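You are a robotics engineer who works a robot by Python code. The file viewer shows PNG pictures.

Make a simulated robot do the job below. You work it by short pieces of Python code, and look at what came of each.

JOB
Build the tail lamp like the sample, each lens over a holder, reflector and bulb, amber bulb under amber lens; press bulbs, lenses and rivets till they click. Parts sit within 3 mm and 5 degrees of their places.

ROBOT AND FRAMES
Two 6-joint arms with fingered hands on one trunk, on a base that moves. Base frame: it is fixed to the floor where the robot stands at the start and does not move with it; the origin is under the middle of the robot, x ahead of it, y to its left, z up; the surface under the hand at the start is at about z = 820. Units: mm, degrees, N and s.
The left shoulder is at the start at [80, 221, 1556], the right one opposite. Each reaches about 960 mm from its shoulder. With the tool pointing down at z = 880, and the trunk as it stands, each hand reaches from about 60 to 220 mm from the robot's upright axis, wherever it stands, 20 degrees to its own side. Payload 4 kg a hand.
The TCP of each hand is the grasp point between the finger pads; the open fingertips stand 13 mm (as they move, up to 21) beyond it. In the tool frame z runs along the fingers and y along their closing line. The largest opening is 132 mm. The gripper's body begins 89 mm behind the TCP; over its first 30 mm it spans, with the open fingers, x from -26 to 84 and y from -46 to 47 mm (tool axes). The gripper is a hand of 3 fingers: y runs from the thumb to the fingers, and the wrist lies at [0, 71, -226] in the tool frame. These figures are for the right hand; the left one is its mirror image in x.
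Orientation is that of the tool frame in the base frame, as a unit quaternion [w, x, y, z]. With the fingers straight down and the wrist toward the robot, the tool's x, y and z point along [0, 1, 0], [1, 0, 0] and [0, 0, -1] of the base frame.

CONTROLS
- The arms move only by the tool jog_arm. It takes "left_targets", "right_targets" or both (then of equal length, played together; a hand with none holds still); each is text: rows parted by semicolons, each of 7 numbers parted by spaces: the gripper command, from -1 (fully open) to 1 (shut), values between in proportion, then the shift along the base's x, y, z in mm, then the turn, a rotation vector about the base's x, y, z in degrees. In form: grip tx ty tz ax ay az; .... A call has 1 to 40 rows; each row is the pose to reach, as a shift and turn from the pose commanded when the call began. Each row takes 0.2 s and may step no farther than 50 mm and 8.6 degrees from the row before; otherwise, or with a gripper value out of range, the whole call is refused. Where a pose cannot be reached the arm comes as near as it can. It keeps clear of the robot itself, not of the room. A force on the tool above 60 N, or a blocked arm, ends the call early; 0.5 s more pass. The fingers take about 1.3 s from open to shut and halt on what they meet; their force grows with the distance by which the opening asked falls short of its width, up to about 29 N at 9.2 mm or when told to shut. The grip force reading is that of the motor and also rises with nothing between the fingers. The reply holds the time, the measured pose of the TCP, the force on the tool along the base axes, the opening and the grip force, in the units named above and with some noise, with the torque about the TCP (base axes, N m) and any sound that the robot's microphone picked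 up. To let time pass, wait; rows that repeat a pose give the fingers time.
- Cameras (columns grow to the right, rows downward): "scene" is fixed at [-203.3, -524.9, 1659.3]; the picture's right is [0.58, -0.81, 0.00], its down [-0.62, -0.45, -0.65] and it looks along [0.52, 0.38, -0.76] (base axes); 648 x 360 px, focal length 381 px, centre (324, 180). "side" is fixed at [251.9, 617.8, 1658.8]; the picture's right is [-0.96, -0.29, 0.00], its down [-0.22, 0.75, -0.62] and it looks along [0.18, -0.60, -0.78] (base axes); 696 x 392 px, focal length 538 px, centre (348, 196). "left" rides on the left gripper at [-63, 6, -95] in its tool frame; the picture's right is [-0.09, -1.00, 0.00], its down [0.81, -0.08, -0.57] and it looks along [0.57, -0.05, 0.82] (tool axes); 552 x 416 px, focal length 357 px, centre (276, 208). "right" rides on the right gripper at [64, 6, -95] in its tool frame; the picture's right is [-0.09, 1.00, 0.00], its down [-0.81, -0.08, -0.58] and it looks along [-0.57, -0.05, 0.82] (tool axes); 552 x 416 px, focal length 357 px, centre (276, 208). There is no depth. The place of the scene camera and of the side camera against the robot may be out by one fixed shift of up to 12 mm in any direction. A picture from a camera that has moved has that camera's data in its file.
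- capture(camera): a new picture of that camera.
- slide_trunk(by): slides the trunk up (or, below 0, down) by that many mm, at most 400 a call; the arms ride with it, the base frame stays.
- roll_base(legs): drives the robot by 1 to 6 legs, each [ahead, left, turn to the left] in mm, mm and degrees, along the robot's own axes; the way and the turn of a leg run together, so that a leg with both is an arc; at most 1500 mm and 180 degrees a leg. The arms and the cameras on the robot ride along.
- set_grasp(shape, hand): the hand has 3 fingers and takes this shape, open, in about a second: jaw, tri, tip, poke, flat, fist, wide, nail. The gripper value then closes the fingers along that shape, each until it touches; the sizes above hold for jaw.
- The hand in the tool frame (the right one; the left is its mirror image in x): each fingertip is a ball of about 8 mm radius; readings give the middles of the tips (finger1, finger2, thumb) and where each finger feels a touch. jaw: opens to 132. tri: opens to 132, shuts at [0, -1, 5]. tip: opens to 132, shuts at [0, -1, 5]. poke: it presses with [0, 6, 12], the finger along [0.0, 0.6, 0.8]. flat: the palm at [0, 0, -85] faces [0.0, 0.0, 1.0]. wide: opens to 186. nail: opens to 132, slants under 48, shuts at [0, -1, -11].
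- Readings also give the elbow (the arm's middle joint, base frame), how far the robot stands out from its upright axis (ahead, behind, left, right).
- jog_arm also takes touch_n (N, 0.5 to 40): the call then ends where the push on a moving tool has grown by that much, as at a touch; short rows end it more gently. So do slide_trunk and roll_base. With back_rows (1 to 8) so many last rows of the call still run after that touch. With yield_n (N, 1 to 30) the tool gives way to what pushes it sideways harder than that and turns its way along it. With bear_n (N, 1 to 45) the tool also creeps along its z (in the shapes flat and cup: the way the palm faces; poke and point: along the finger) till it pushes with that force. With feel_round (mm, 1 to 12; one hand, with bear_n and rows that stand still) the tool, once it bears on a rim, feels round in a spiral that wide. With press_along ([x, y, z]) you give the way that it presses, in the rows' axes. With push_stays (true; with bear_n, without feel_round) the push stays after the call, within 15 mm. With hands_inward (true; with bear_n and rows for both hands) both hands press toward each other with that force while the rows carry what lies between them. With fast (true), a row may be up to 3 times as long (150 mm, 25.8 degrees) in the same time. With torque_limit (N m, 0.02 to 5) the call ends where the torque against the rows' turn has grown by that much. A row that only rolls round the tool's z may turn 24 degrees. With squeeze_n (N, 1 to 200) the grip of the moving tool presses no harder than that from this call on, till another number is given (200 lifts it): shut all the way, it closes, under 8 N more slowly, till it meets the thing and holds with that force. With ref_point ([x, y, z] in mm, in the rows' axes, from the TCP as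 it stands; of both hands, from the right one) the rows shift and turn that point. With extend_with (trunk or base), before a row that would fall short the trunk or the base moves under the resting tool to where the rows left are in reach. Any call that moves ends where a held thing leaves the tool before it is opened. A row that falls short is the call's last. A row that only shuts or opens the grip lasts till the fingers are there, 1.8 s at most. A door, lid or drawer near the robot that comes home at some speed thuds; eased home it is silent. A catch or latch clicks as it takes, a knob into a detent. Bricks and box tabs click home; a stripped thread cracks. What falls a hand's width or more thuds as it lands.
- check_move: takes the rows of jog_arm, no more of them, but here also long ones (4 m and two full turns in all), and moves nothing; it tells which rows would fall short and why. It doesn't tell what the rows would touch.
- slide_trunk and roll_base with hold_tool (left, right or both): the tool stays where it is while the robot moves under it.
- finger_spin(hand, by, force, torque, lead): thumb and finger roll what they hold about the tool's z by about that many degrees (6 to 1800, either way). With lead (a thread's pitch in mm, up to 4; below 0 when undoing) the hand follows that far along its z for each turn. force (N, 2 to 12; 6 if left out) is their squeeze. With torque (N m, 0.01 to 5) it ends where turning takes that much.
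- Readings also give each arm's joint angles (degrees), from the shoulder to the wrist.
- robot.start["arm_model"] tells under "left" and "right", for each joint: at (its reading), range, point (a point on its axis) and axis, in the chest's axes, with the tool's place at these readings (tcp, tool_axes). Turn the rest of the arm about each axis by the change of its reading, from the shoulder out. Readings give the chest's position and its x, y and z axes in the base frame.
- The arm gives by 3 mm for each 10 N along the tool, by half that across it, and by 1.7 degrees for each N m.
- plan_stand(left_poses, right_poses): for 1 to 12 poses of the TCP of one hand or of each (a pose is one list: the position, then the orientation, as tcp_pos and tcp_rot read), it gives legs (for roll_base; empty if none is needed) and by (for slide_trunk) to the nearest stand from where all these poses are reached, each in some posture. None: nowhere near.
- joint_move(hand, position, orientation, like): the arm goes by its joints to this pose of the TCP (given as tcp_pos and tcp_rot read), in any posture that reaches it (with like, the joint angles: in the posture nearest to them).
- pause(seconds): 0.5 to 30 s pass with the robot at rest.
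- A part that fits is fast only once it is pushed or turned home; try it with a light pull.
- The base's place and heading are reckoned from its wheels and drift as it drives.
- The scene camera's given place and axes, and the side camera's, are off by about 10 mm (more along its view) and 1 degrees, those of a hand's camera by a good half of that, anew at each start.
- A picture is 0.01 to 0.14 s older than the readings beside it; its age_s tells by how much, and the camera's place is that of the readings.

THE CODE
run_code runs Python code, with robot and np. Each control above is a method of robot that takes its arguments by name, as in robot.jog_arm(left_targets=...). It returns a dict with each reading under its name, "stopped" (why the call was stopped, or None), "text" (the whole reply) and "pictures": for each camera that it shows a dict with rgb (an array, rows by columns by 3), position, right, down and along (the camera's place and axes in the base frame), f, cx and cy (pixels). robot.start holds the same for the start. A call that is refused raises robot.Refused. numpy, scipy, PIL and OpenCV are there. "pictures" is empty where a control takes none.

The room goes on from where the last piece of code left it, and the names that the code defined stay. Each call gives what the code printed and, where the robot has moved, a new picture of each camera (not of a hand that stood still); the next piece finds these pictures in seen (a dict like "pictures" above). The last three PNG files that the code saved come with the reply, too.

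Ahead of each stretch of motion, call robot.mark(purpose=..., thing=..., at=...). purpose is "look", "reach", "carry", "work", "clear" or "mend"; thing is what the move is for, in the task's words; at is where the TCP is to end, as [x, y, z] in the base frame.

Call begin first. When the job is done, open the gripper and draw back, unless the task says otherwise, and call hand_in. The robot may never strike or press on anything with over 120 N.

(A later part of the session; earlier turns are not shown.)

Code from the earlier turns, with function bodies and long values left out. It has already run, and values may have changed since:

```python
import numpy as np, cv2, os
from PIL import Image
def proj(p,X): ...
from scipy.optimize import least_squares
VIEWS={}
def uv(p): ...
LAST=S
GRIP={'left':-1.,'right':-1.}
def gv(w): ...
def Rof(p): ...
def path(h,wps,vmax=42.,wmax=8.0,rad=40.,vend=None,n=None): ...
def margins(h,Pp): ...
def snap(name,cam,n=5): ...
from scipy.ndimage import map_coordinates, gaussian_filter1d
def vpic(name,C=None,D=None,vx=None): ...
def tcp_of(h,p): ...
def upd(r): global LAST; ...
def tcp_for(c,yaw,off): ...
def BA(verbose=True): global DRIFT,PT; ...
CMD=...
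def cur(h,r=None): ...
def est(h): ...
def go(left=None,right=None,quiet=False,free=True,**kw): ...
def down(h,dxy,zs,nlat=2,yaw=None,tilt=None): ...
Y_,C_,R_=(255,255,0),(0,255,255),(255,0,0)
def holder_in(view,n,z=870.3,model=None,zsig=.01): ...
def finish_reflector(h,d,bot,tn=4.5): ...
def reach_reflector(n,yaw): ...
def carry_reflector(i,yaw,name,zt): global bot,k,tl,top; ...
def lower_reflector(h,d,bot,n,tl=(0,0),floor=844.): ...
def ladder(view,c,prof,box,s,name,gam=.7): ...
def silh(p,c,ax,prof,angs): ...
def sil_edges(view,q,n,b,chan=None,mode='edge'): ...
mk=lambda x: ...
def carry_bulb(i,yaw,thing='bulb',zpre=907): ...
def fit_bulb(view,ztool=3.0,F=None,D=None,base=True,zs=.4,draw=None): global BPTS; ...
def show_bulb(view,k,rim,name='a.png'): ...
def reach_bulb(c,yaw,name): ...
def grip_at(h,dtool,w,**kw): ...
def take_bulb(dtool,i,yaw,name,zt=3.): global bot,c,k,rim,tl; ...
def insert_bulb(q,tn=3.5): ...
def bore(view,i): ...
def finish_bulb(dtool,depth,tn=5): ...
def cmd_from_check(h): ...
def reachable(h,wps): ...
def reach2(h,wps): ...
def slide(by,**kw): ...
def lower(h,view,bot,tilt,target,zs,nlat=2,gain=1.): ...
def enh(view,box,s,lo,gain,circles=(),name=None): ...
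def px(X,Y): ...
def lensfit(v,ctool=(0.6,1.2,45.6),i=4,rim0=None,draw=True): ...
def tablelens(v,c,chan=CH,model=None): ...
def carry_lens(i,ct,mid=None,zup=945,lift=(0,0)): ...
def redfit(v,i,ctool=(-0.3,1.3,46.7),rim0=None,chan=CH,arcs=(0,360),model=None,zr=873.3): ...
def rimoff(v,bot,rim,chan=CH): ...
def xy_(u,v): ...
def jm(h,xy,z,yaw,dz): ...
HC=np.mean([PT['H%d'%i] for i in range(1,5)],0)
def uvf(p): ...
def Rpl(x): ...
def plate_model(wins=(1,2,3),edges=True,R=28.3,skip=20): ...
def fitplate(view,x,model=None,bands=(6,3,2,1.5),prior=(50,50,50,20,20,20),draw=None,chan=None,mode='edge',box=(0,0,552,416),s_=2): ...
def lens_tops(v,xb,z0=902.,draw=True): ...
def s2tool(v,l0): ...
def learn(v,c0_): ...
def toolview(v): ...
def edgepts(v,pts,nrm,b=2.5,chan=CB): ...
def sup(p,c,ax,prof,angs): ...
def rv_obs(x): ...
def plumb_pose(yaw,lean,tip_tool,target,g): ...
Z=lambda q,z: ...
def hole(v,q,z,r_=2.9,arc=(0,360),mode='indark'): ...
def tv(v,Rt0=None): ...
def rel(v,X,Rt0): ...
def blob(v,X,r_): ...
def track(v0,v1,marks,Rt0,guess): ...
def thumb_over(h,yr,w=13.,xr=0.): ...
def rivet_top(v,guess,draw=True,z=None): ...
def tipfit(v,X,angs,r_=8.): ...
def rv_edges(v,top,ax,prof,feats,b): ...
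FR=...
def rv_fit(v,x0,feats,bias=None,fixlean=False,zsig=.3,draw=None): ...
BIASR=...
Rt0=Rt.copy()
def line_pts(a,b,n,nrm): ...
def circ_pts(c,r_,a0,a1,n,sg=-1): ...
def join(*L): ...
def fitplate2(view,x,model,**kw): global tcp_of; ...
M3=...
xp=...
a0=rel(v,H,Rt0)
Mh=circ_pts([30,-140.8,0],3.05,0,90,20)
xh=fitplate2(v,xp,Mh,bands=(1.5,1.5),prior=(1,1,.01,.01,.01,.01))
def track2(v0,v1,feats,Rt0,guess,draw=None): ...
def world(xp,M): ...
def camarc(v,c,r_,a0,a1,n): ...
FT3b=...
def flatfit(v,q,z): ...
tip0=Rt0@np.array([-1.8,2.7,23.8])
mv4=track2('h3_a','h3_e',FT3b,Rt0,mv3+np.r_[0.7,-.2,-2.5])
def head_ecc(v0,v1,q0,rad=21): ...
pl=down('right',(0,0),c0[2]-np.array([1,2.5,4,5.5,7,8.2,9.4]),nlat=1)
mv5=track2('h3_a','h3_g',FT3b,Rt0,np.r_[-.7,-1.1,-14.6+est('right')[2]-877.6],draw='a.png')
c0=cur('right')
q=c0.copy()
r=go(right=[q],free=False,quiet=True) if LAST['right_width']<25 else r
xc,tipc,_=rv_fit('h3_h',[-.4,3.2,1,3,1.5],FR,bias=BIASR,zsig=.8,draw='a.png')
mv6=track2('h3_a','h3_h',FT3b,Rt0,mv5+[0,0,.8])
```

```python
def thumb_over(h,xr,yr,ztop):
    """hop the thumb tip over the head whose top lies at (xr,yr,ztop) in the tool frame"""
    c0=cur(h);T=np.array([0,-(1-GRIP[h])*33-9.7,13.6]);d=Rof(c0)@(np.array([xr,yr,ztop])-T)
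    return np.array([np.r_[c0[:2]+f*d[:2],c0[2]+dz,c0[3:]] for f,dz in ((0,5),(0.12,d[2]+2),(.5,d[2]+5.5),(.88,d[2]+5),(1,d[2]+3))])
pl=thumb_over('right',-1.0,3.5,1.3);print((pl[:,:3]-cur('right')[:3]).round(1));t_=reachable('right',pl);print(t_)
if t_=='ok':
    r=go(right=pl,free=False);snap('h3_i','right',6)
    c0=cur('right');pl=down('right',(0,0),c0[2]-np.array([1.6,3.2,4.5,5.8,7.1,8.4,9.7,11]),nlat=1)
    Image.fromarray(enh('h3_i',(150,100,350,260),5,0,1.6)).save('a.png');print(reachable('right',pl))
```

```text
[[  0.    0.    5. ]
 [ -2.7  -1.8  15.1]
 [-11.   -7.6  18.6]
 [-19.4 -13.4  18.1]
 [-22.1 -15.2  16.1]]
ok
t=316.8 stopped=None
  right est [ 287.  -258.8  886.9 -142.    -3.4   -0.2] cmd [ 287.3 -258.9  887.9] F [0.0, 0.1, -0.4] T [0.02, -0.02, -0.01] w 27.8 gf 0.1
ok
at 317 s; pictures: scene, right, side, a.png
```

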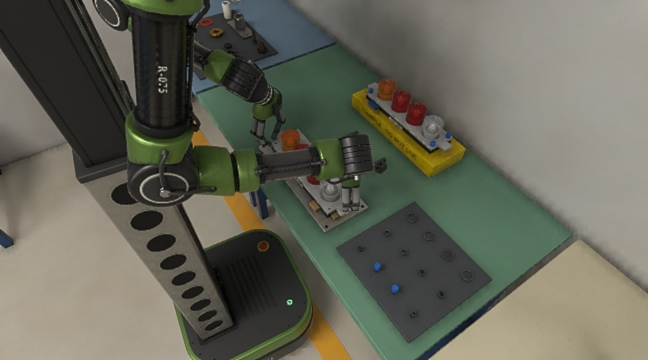

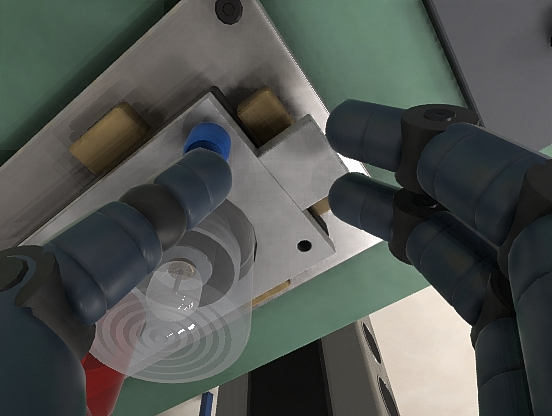

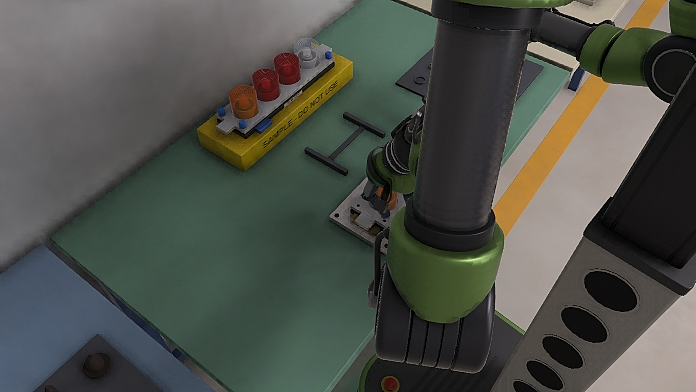

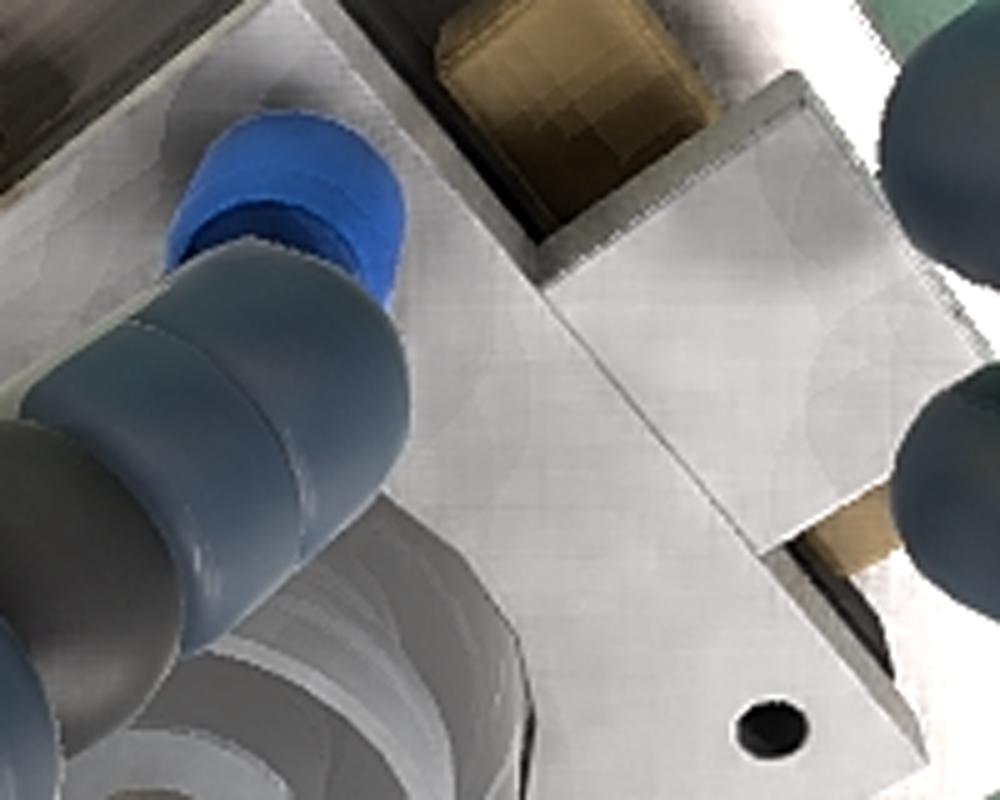

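```python
r=go(right=pl,touch_n=14,free=False)
snap('h3_j','right',6);Image.fromarray(enh('h3_j',(150,100,350,260),5,0,1.6)).save('a.png')
```

```text
t=318.9 stopped=stopped in row 8 (right hand): the force on the tool changed by as much as was asked; the commanded pose now lies on the row's line, as far along as the tool got
  right est [ 287.2 -260.1  885.  -141.8   -2.9   -0.5] cmd [ 287.2 -260.1  885. ] F [-1.4, 0.0, 2.4] T [0.08, -0.04, 0.01] w 28.1 gf 0.1
   > right_touch: [-, -, [-4.5, -24.9, 13.6]]
   > heard: snap
   > stopped in row 8 (right hand): the force on the tool changed by as much as was asked; the commanded pose now lies on the row's line, as far along as the tool got
at 319 s; pictures: scene, side, a.png
```

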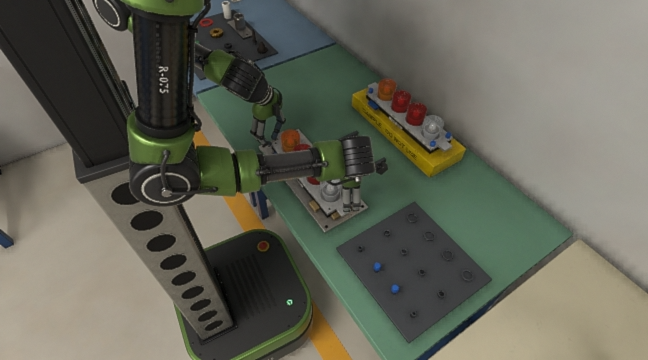

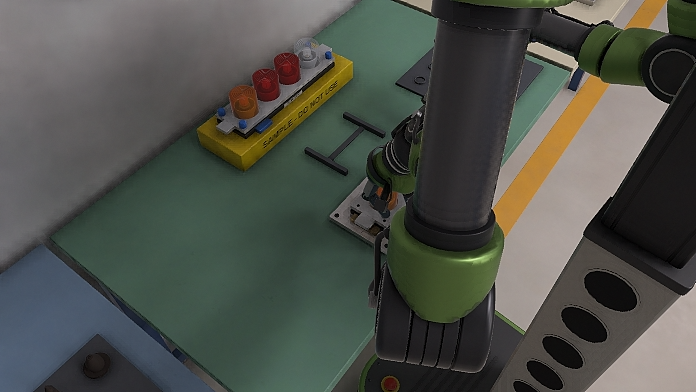

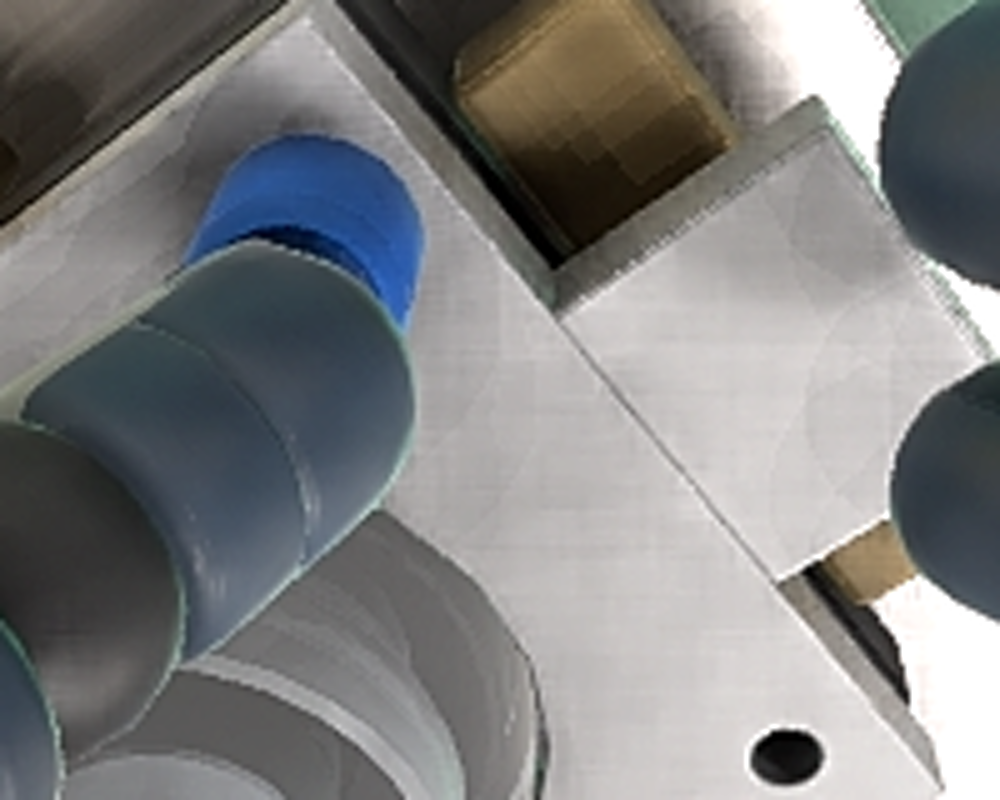

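```python
def reach_rivet(h,xy,yaw,zup=912,ztop=855.3,w=32,via=None):
    c0=cur(h);g=gv(w);tg=tcp_for(xy,yaw,(-0.3,3.5))
    W=[[c0[0],c0[1],zup,*c0[3:6],g]]+([np.r_[via,0,0,g]] if via is not None else [])+[[*tg,895,yaw,0,0,g],[*tg,874,yaw,0,0,g]]
    pl=path(h,W,rad=[12]+([60] if via is not None else [])+[14])
    return np.vstack([pl]+[[np.r_[tg,ztop+0.8+d_,yaw,0,0,g]] for d_ in (9,3,0)]),tg
pl,tg=reach_rivet('right',[161.7,-463.2],-148,zup=905,via=[250,-345,905,-140])
print([uv(p_[:3]).tolist() for p_ in pl]);print(margins('right',pl));t_=reachable('right',pl);print(t_)
if t_=='ok':
    robot.mark(purpose='reach',thing='rivet',at=[tg[0],tg[1],856])
    r=go(right=pl);snap('r3_a','right',8)
    Pt,Rt=tcp_of('right',VIEWS['r3_a']['pic']);ct=rivet_top('r3_a',np.r_[161.7,-463.2,855.3])
    xa,_,res=rv_fit('r3_a',[*ct,0,0],FR,bias=BIASR,fixlean=True,zsig=.5,draw='b.png')
```

```text
[[363.0, -136.0, 898.0], [362.0, -163.0, 905.0], [360.0, -203.0, 905.0], [354.0, -242.0, 904.0], [346.0, -281.0, 901.0], [336.0, -319.0, 899.0], [327.0, -355.0, 896.0], [323.0, -369.0, 882.0], [323.0, -369.0, 874.0], [323.0, -369.0, 865.0], [323.0, -369.0, 859.0], [323.0, -369.0, 856.0]]
39/3 34/5 26/5 21/5 17/5 15/5 13/5 15/5 16/5 17/5 18/5 18/5
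ok
t=321.8 stopped=None
  right est [ 164.3 -462.3  853.2 -148.    -0.4    0.5] cmd [ 164.7 -461.8  855.4] F [0.1, -0.1, 0.5] T [-0.01, 0.02, 0.0] w 32.4 gf 0.0
r3_a flat [-0.47  4.21 -1.89] 0.42 outline [-0.07  3.84 -1.89] 0.24 TCP [ 164.3 -462.8  853.4]
r3_a top [-0.1   3.97 -1.9 ] lean [-0.  0.] tip [-0.1   3.97 23.4 ] err 0.25
at 322 s; pictures: scene, right, side, a.png, b.png
```

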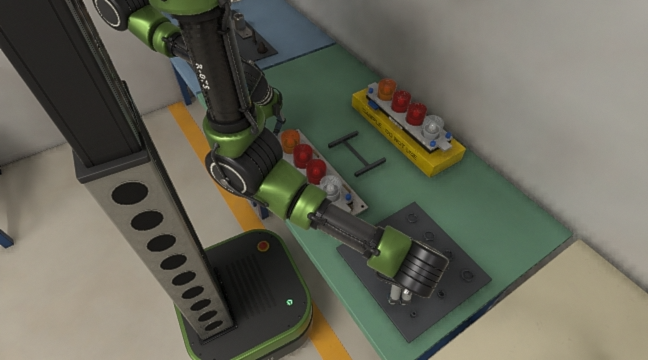

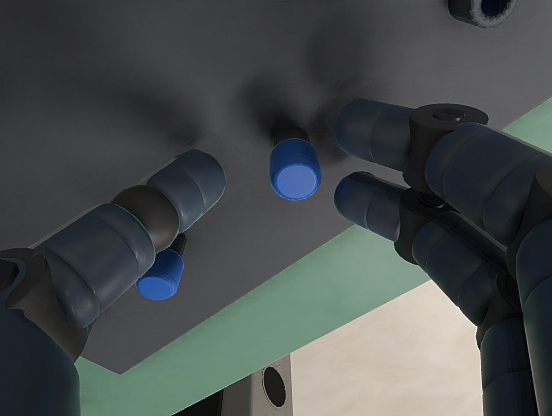

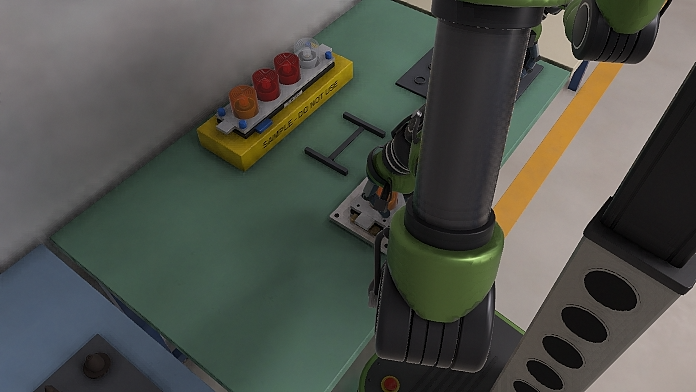

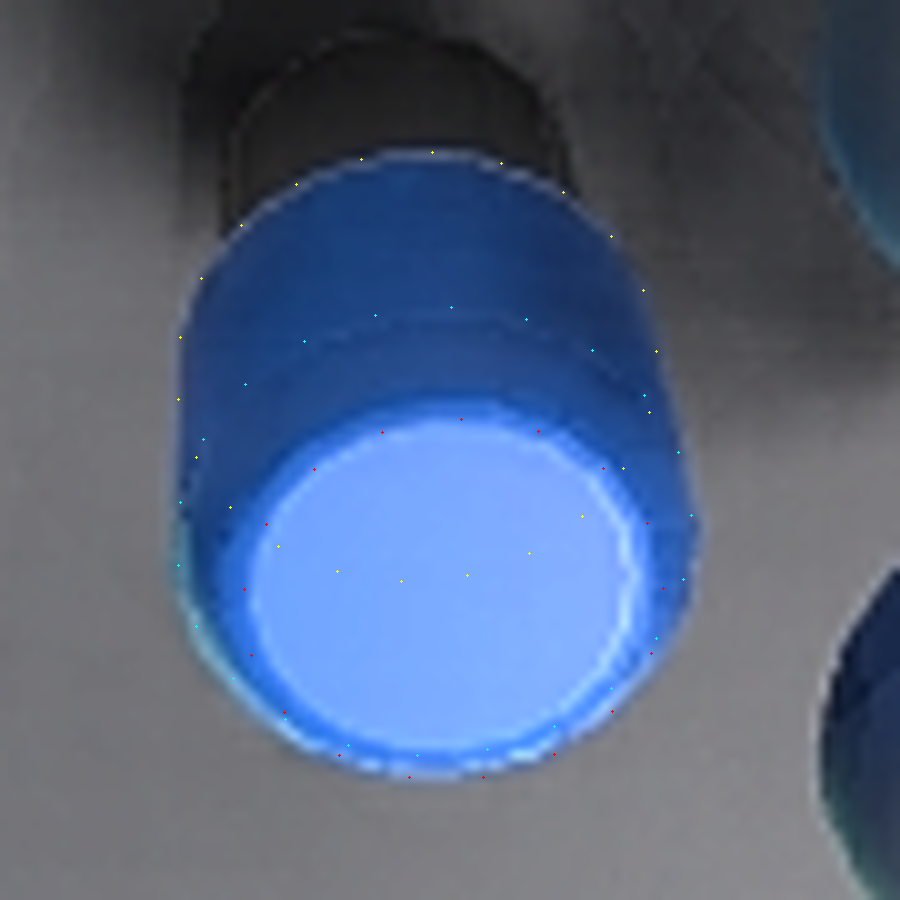

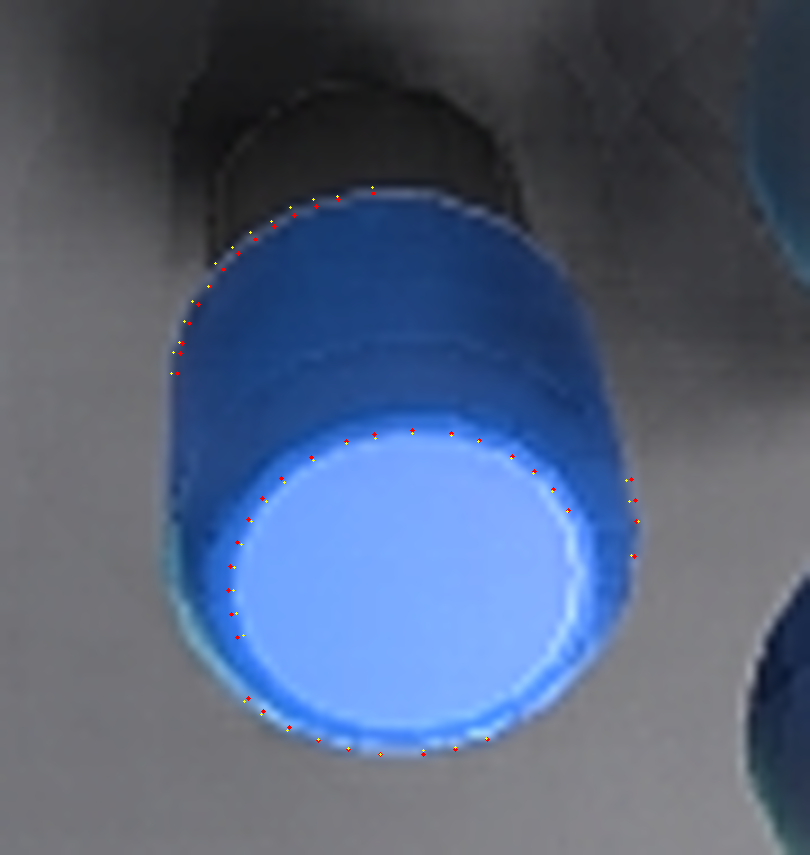

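```python
CMD['right'][:6]=est('right')[:6]
r=grip_at('right',[0.2,0.5,-1.8],3.0,squeeze_n=7);print(LAST['right_fingertips'])
if sum(t_ is not None for t_ in LAST.get('right_touch',[]))>=3:
    c0=cur('right');robot.mark(purpose='carry',thing='rivet',at=[250,-220,871])
    r=go(right=down('right',(0,0),c0[2]+np.array([1.5,5,10,16,24])),free=False)
    snap('r3_c','right',8)
    print(list(head_ecc('r3_a','r3_c',(295,181))))
    for z_ in (-.5,0.5): xc,tipc,_=rv_fit('r3_c',[-.3,3.5,z_,1,2],FR,bias=BIASR,zsig=.05,draw='b.png')
    Image.fromarray(np.hstack([enh('r4_c',(250,100,340,210),8,0,1.7),enh('r3_c',(250,100,340,210),8,0,1.7)])).save('a.png')
```

```text
t=323.2 stopped=None
  right est [ 164.1 -461.4  854.8 -148.1   -0.4    0.4] cmd [ 164.  -462.7  855. ] F [-0.3, 0.3, 0.3] T [-0.01, -0.01, 0.01] w 10.8 gf 6.5
   > right_touch: [[5.9, 6.7, 3.6], [-6.7, 6.9, 5.0], [-0.3, -4.1, 3.0]]
[[12.3, 12.5, 4.1], [-12.7, 11.0, 5.8], [-0.1, -12.1, 2.9]]
t=324.7 stopped=None
  right est [ 165.5 -461.2  879.4 -148.1   -0.4    0.5] cmd [ 164.  -462.7  879. ] F [0.3, 0.7, 0.2] T [0.0, 0.02, 0.0] w 8.9 gf 6.9
   > right_touch: [[7.0, 6.4, 6.1], [-6.3, 7.3, 4.9], [-0.3, -4.1, 3.5]]
[np.float64(-3.637), np.float64(-2.249), np.float64(0.993)]
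r3_c top [ 0.28  3.21 -0.5 ] lean [4.9 3.7] tip [-1.88  1.6  24.66] err 0.18
r3_c top [-0.26  3.22  0.5 ] lean [4.7 4.1] tip [-2.31  1.4  25.65] err 0.19
at 325 s; pictures: scene, right, side, b.png, a.png
```

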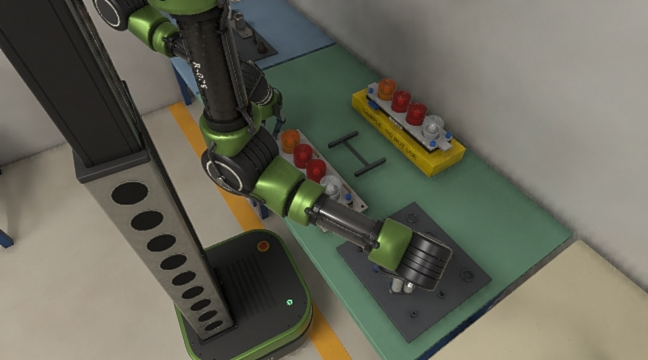

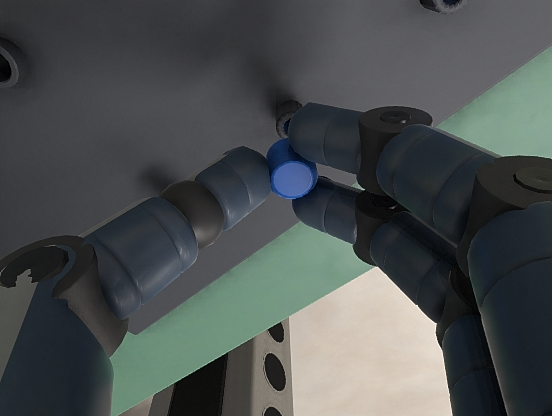

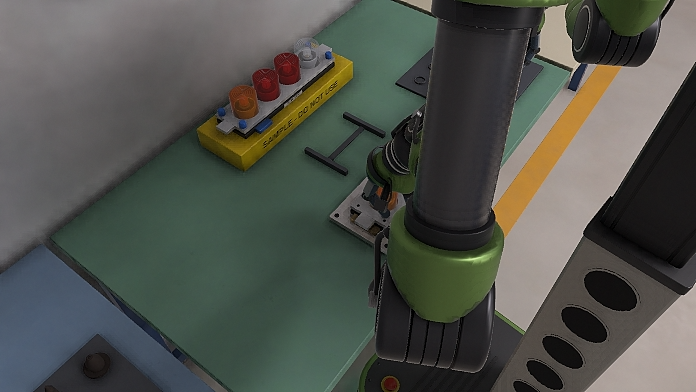

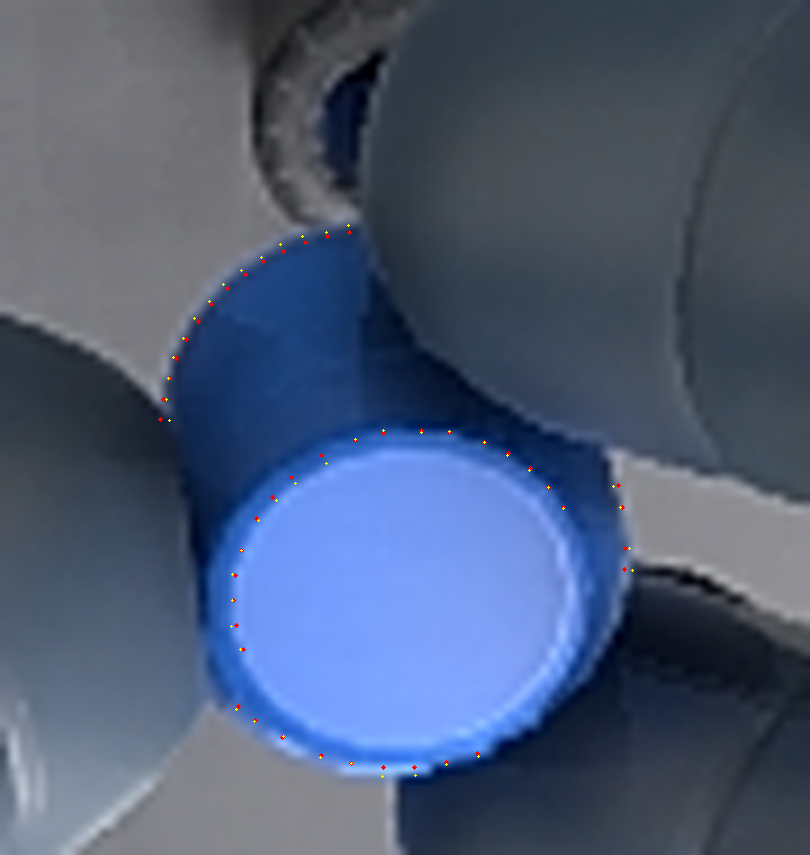

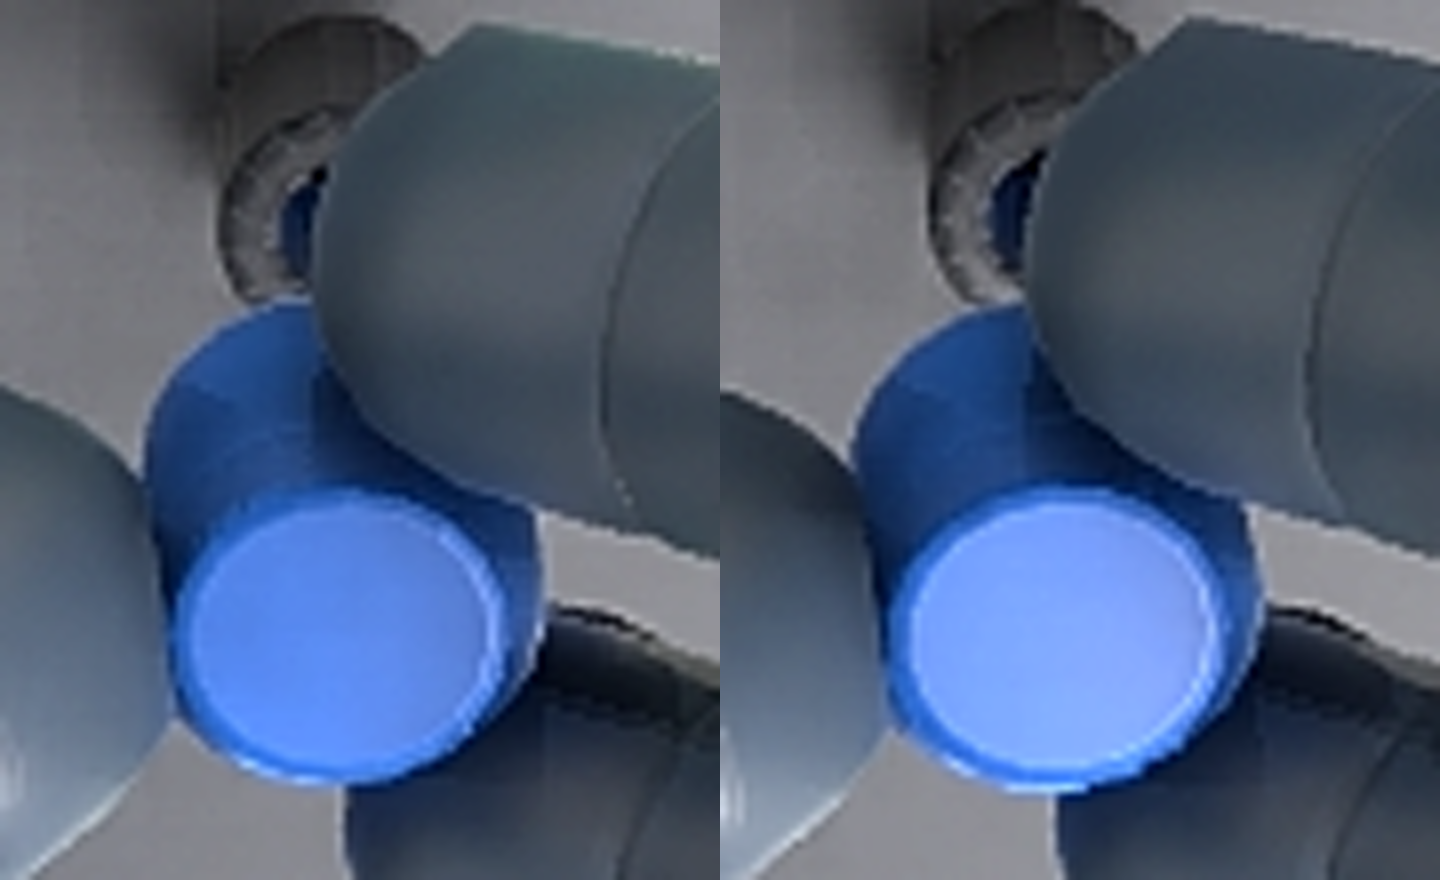

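```python
import inspect
ims=[]
for c in ['side','scene','right']:
    p=snap('now_'+c,c,3)
    Image.fromarray(p['rgb'].astype(np.uint8)).resize((p['rgb'].shape[1]*2,p['rgb'].shape[0]*2),Image.BICUBIC).save('now_%s.png'%c)
print(LAST['text'])
```

```text
clock: 324.7
left_tcp_pos: [337.9, 41.5, 886.4]
left_tcp_rot: [-0.029, -0.656, 0.754, 0.021]
left_ft_force: [-0.2, 0.2, 0.3]
left_wrist_torque: [-0.01, -0.04, 0.02]
left_width: 14.3
left_gripper_force: 0.0
left_shape: jaw
left_fingertips: [[-12.0, 14.2, 5.2], [12.0, 13.1, 4.7], [0.0, -14.8, 3.8]]
left_joint angles: [-56.3, -30.1, 0.0, 109.8, -36.5, -72.6, -94.6]
left_elbow: [248.1, 380.9, 1214.2]
right_tcp_pos: [165.7, -460.3, 879.6]
right_tcp_rot: [0.006, 0.874, -0.485, -0.001]
right_ft_force: [0.3, 0.7, 0.2]
right_wrist_torque: [0.0, 0.02, 0.0]
right_width: 8.9
right_gripper_force: 6.9
right_shape: tip
right_fingertips: [[12.1, 10.9, 5.6], [-12.7, 11.0, 5.8], [0.4, -10.6, 2.7]]
right_touch: [[7.0, 6.4, 6.1], [-6.3, 7.3, 4.9], [-0.3, -4.1, 3.5]]
right_joint angles: [54.3, -5.8, 0.0, 89.5, 36.1, -99.7, 67.1]
right_elbow: [62.1, -166.3, 1182.5]
right joints allow a turn about the tool's z of: [90.0, -30.0]
trunk travel left (down, up): [-811.0, 29.0]
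robot x, y, heading: [94.5, 68.3, -27.4]
stands out: [390.0, 290.0, 427.0, 560.0]
chest position: [92.3, 67.7, 1558.6]
chest axes: [[0.8854, -0.4648, -0.0007], [0.4648, 0.8854, 0.0003], [0.0005, -0.0006, 1.0]]
at 325 s; pictures: now_side.png, now_scene.png, now_right.png
```

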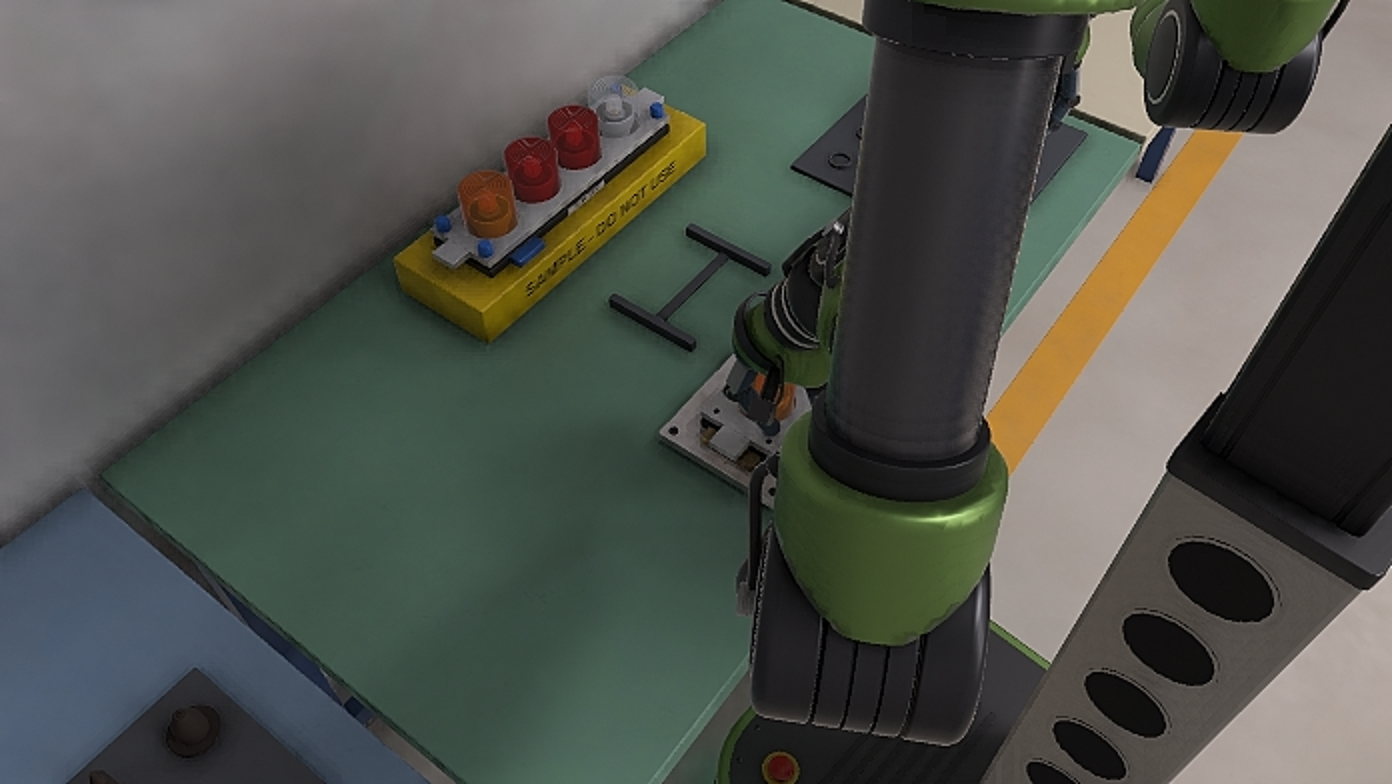

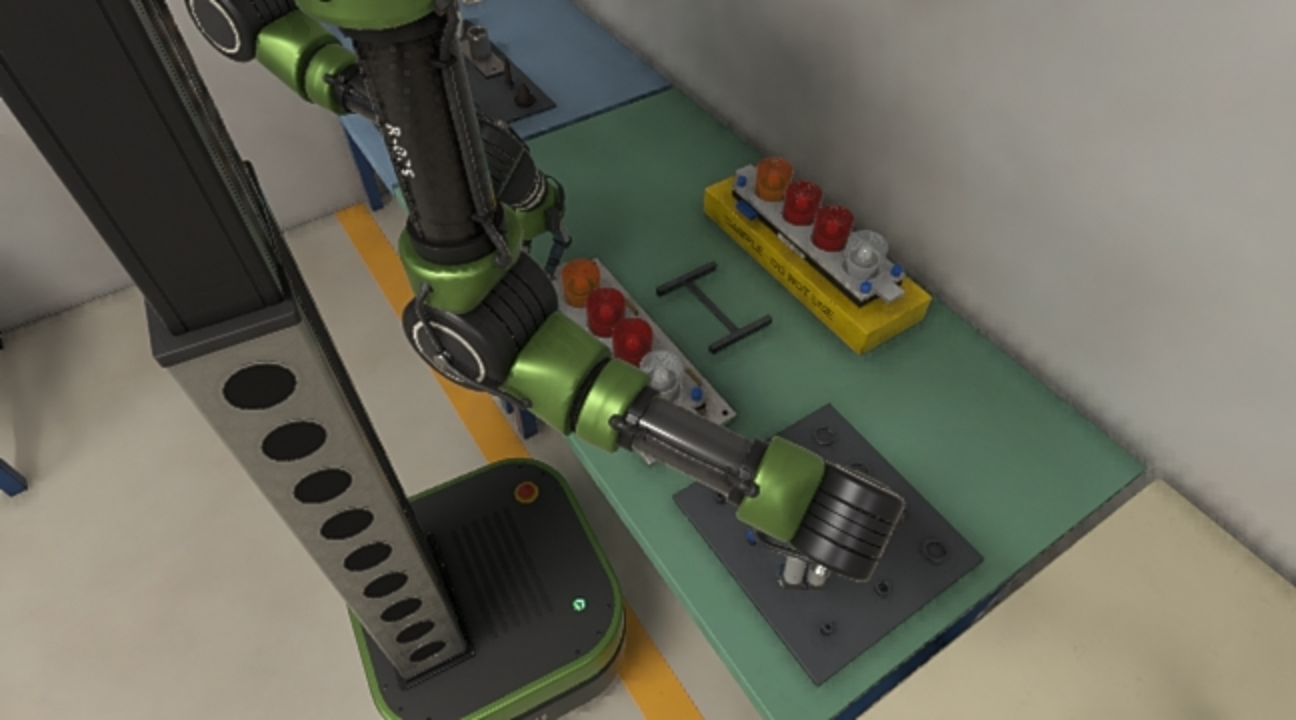

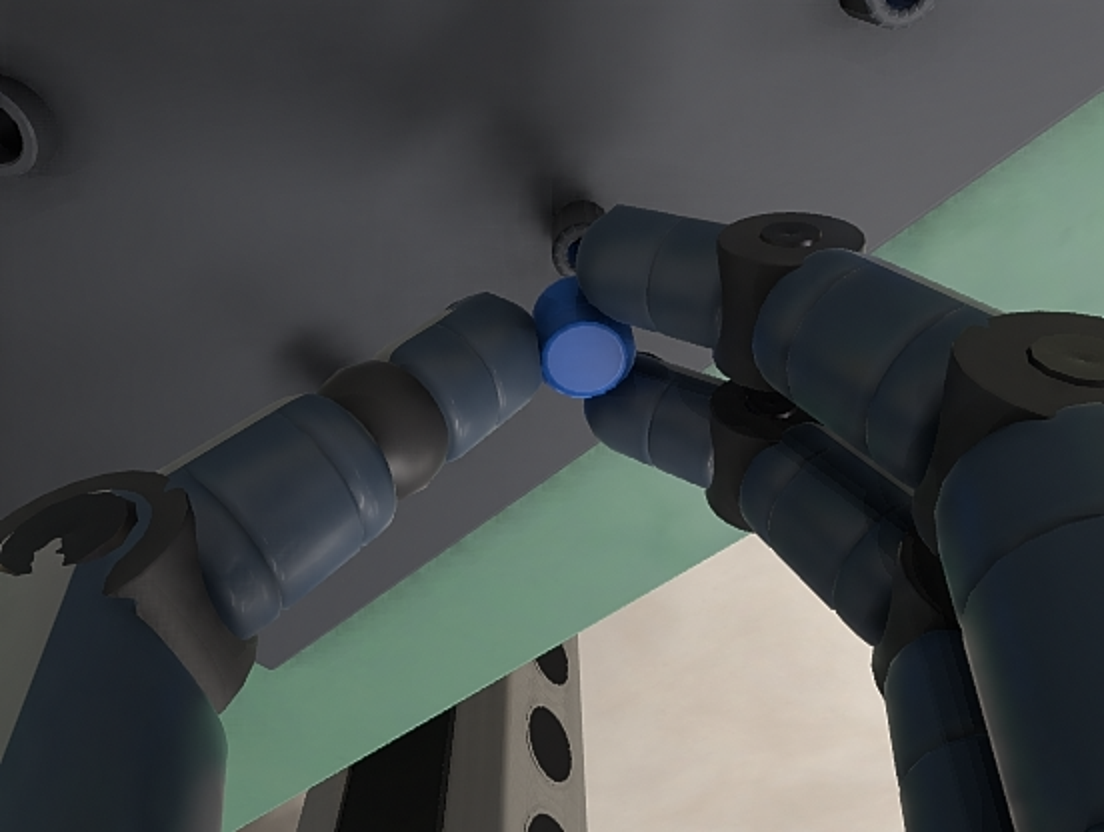

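```python
h='right'
lean=np.array([3.6,2.8]); tipT=np.array([-1.7,1.95,25.5])
H4=PT['H4'][:2]+[-0.8,0]
for yaw in (-80,-84,-88,-92):
    fin=plumb_pose(yaw,lean,tipT,[*H4,866],GRIP[h])
    c0=cur(h)
    W=[[c0[0],c0[1]+4,900,*c0[3:]],[228,-283,902,yaw-3,fin[4],fin[5],GRIP[h]],fin]
    pl=path(h,W,rad=[12,35],vmax=40)
    print(yaw,fin.round(1),len(pl),reachable(h,pl),margins(h,pl), '|',margins(h,[Z(fin,870),Z(fin,905),Z(fin,925)]))
print(HC, xp, xh); print(M3[0].round(1)[::8]); print(Mh[0].round(1)[::8])
```

```text
-80 [ 249.9 -220.6  891.4  -80.    -2.1   -4.     1. ] 13 ok 14/5 11/5 8/5 6/5 4/5 3/5 2/5 1/5 1/5 2/5 5/5 8/5 9/5 | 12/5 7/5 4/5
-84 [ 250.2 -220.6  891.4  -84.    -2.4   -3.9    1. ] 12 ok 14/5 11/5 8/5 6/5 5/5 3/5 3/5 2/5 3/5 7/5 10/5 11/5 | 14/5 9/5 6/5
-88 [ 250.4 -220.6  891.4  -88.    -2.7   -3.7    1. ] 12 ok 14/5 11/5 9/5 7/5 5/5 4/5 4/5 4/5 5/5 9/5 12/5 13/5 | 16/5 11/5 9/5
-92 [ 250.6 -220.6  891.4  -92.    -2.9   -3.5    1. ] 11 ok 14/5 11/5 9/5 7/5 6/5 5/5 5/5 7/5 11/5 14/5 15/5 | 18/5 13/5 11/5
[ 330.89 -104.09  848.37] [ 329.99 -103.73  855.9    -0.     -0.     -0.  ] [ 329.96 -103.74  855.9    -0.     -0.     -0.  ]
[[  42.  -147.    -7.5]
 [  42.  -130.6   -7.5]
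 [  42.  -114.2   -7.5]
 [  37.6 -150.    -3. ]
 [  32.9 -139.8    0. ]
 [  31.7 -138.2    0. ]]
[[  33.  -140.8    0. ]
 [  32.4 -138.9    0. ]
 [  30.7 -137.8    0. ]]
at 325 s; pictures: scene, side
```

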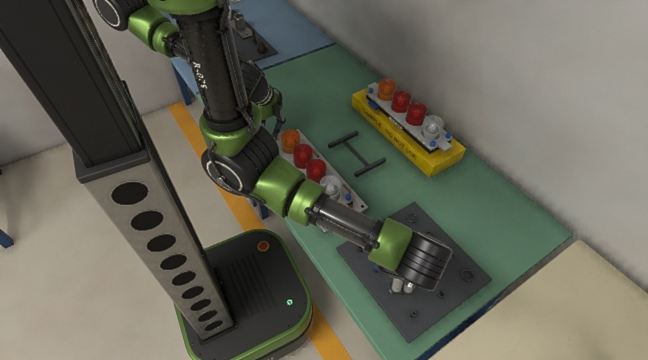

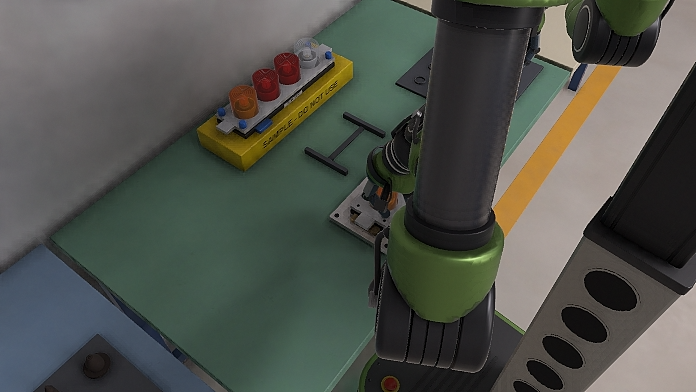

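```python
yaw=-88
fin=plumb_pose(yaw,lean,tipT,[*H4,866],GRIP[h])
c0=cur(h)
W=[[c0[0]+2,c0[1]+5,895,*c0[3:]],[226,-285,897,yaw-4,fin[4],fin[5],GRIP[h]],fin]
pl=path(h,W,rad=[12,35],vmax=38)
print(pl.round(1)); ok=reachable(h,pl); print(ok)
if ok=='ok':
    robot.mark(purpose='carry',thing='rivet',at=[float(a) for a in fin[:3]])
    r=go(right=pl,touch_n=None) if False else go(right=pl)
    snap('h4_a','right'); enh('h4_a',(0,0,552,416),2,0,1.3,name='a.png')
```

```text
[[ 165.4 -459.2  889.3 -147.9   -0.4    0.5    1. ]
 [ 171.7 -441.2  895.2 -142.7   -0.6    0.1    1. ]
 [ 179.4 -419.   895.4 -135.5   -0.9   -0.4    1. ]
 [ 187.2 -396.7  895.7 -128.2   -1.2   -1.     1. ]
 [ 194.9 -374.4  896.  -121.    -1.5   -1.5    1. ]
 [ 202.7 -352.1  896.2 -113.8   -1.8   -2.1    1. ]
 [ 210.4 -329.8  896.5 -106.5   -2.1   -2.6    1. ]
 [ 218.5 -306.8  896.7  -99.3   -2.4   -3.1    1. ]
 [ 229.5 -276.2  895.8  -92.6   -2.6   -3.6    1. ]
 [ 241.  -245.3  893.6  -89.5   -2.7   -3.7    1. ]
 [ 248.  -226.7  892.   -88.4   -2.7   -3.7    1. ]
 [ 250.4 -220.6  891.4  -88.    -2.7   -3.7    1. ]]
ok
t=327.5 stopped=None
  right est [ 250.  -220.5  893.8  -88.1   -2.6   -3.7] cmd [ 250.3 -220.5  892. ] F [0.8, 0.3, 0.2] T [0.0, 0.03, -0.02] w 7.9 gf 6.4
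   > right_touch: [[7.3, 6.8, 4.6], [-6.2, 7.8, 5.1], [0.3, -3.6, 3.2]]
at 328 s; pictures: scene, right, side, a.png
```

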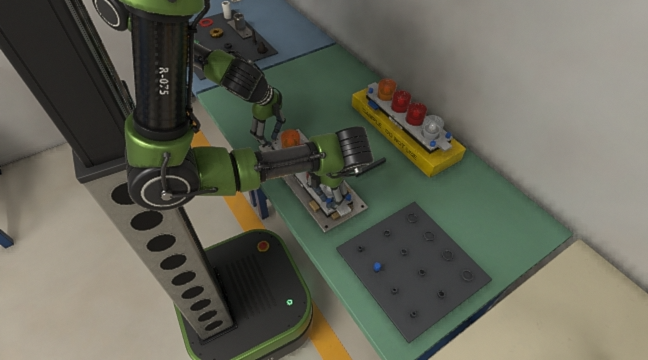

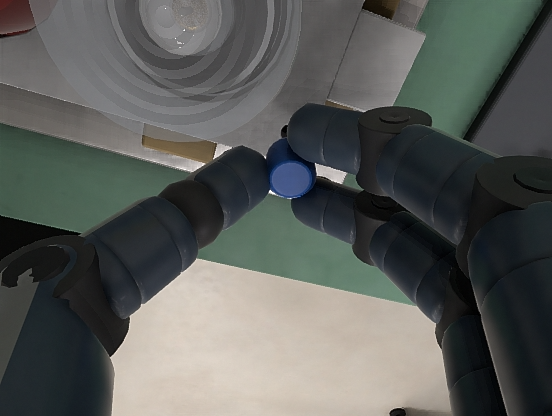

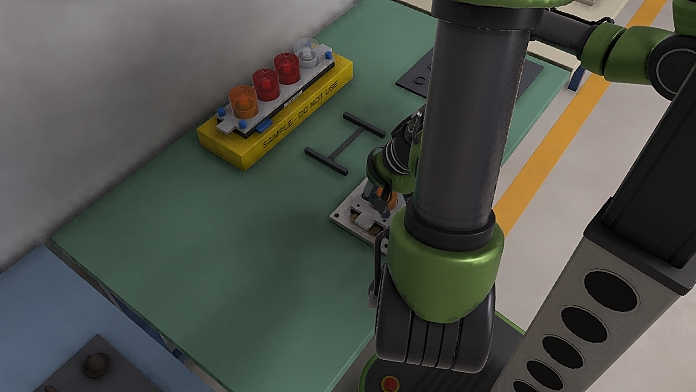

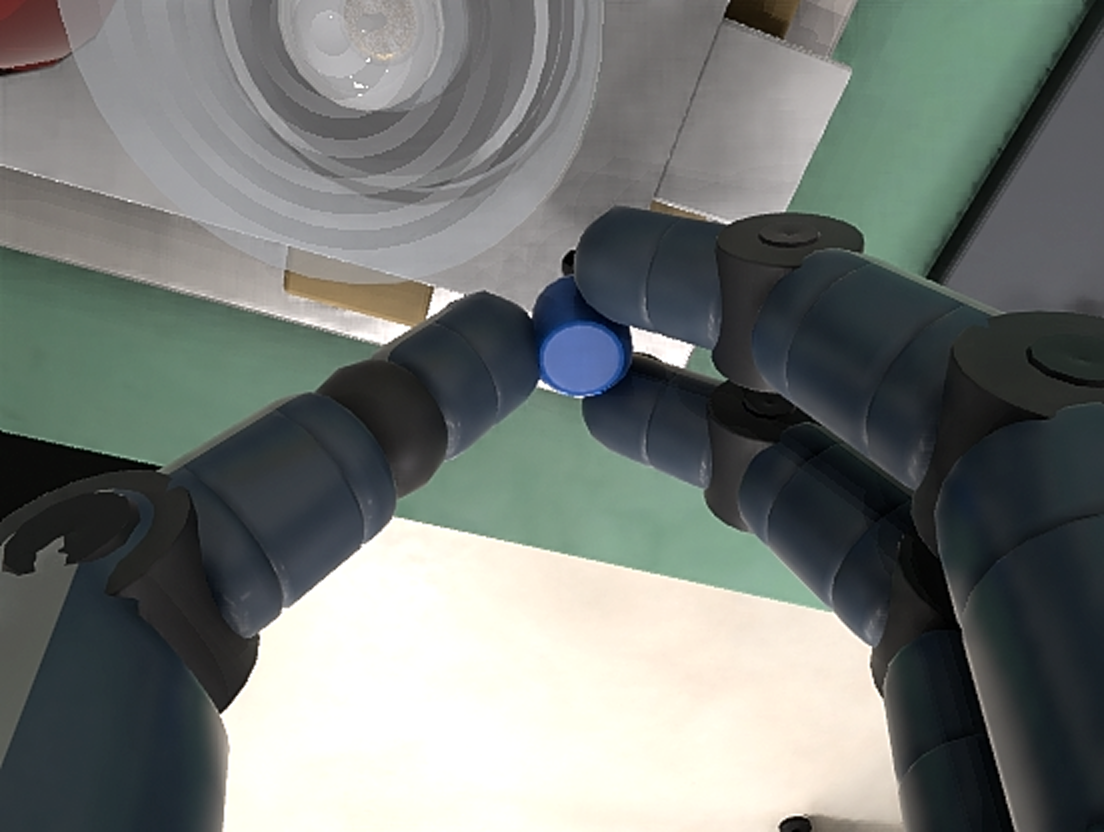

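```python
v='h4_a'
xc,tipc,_=rv_fit(v,[-0.1,3.2,0.3,4,3],FR,bias=BIASR,draw='b.png')
p=vpic(v)
x0=np.array([329.96,-103.74,855.9,0,0,0])
M4=join(line_pts([-42,-60,0],[-42,-122,0],30,[-1,0,0]),line_pts([18,-150,0],[-18,-150,0],18,[0,-1,0]))
I=enh(v,(130,0,430,220),4,0,1.2)
def dr(I,X,box,s,col):
    for a in proj(p,X): cv2.circle(I,(int((a[0]-box[0])*s),int((a[1]-box[1])*s)),1,col,-1)
dr(I,world(x0,M4)[0],(130,0),4,R_); dr(I,world(x0,circ_pts([-30,-140.8,0],3.05,0,360,24))[0],(130,0),4,Y_)
dr(I,world(x0,line_pts([-42,-100,0],[-42,-150,0],30,[-1,0,0]))[0],(130,0),4,C_)
dr(I,world(x0,line_pts([-42,-150,0],[42,-150,0],40,[-1,0,0]))[0],(130,0),4,C_)
Image.fromarray(I).save('a.png')
enh(v,(265,110,310,155),18,0,1.6,name='c.png')
```

```text
h4_a top [-0.04  2.8   0.27] lean [3.8 1.6] tip [-1.72  2.09 25.5 ] err 0.24
at 328 s; pictures: b.png, a.png, c.png
```

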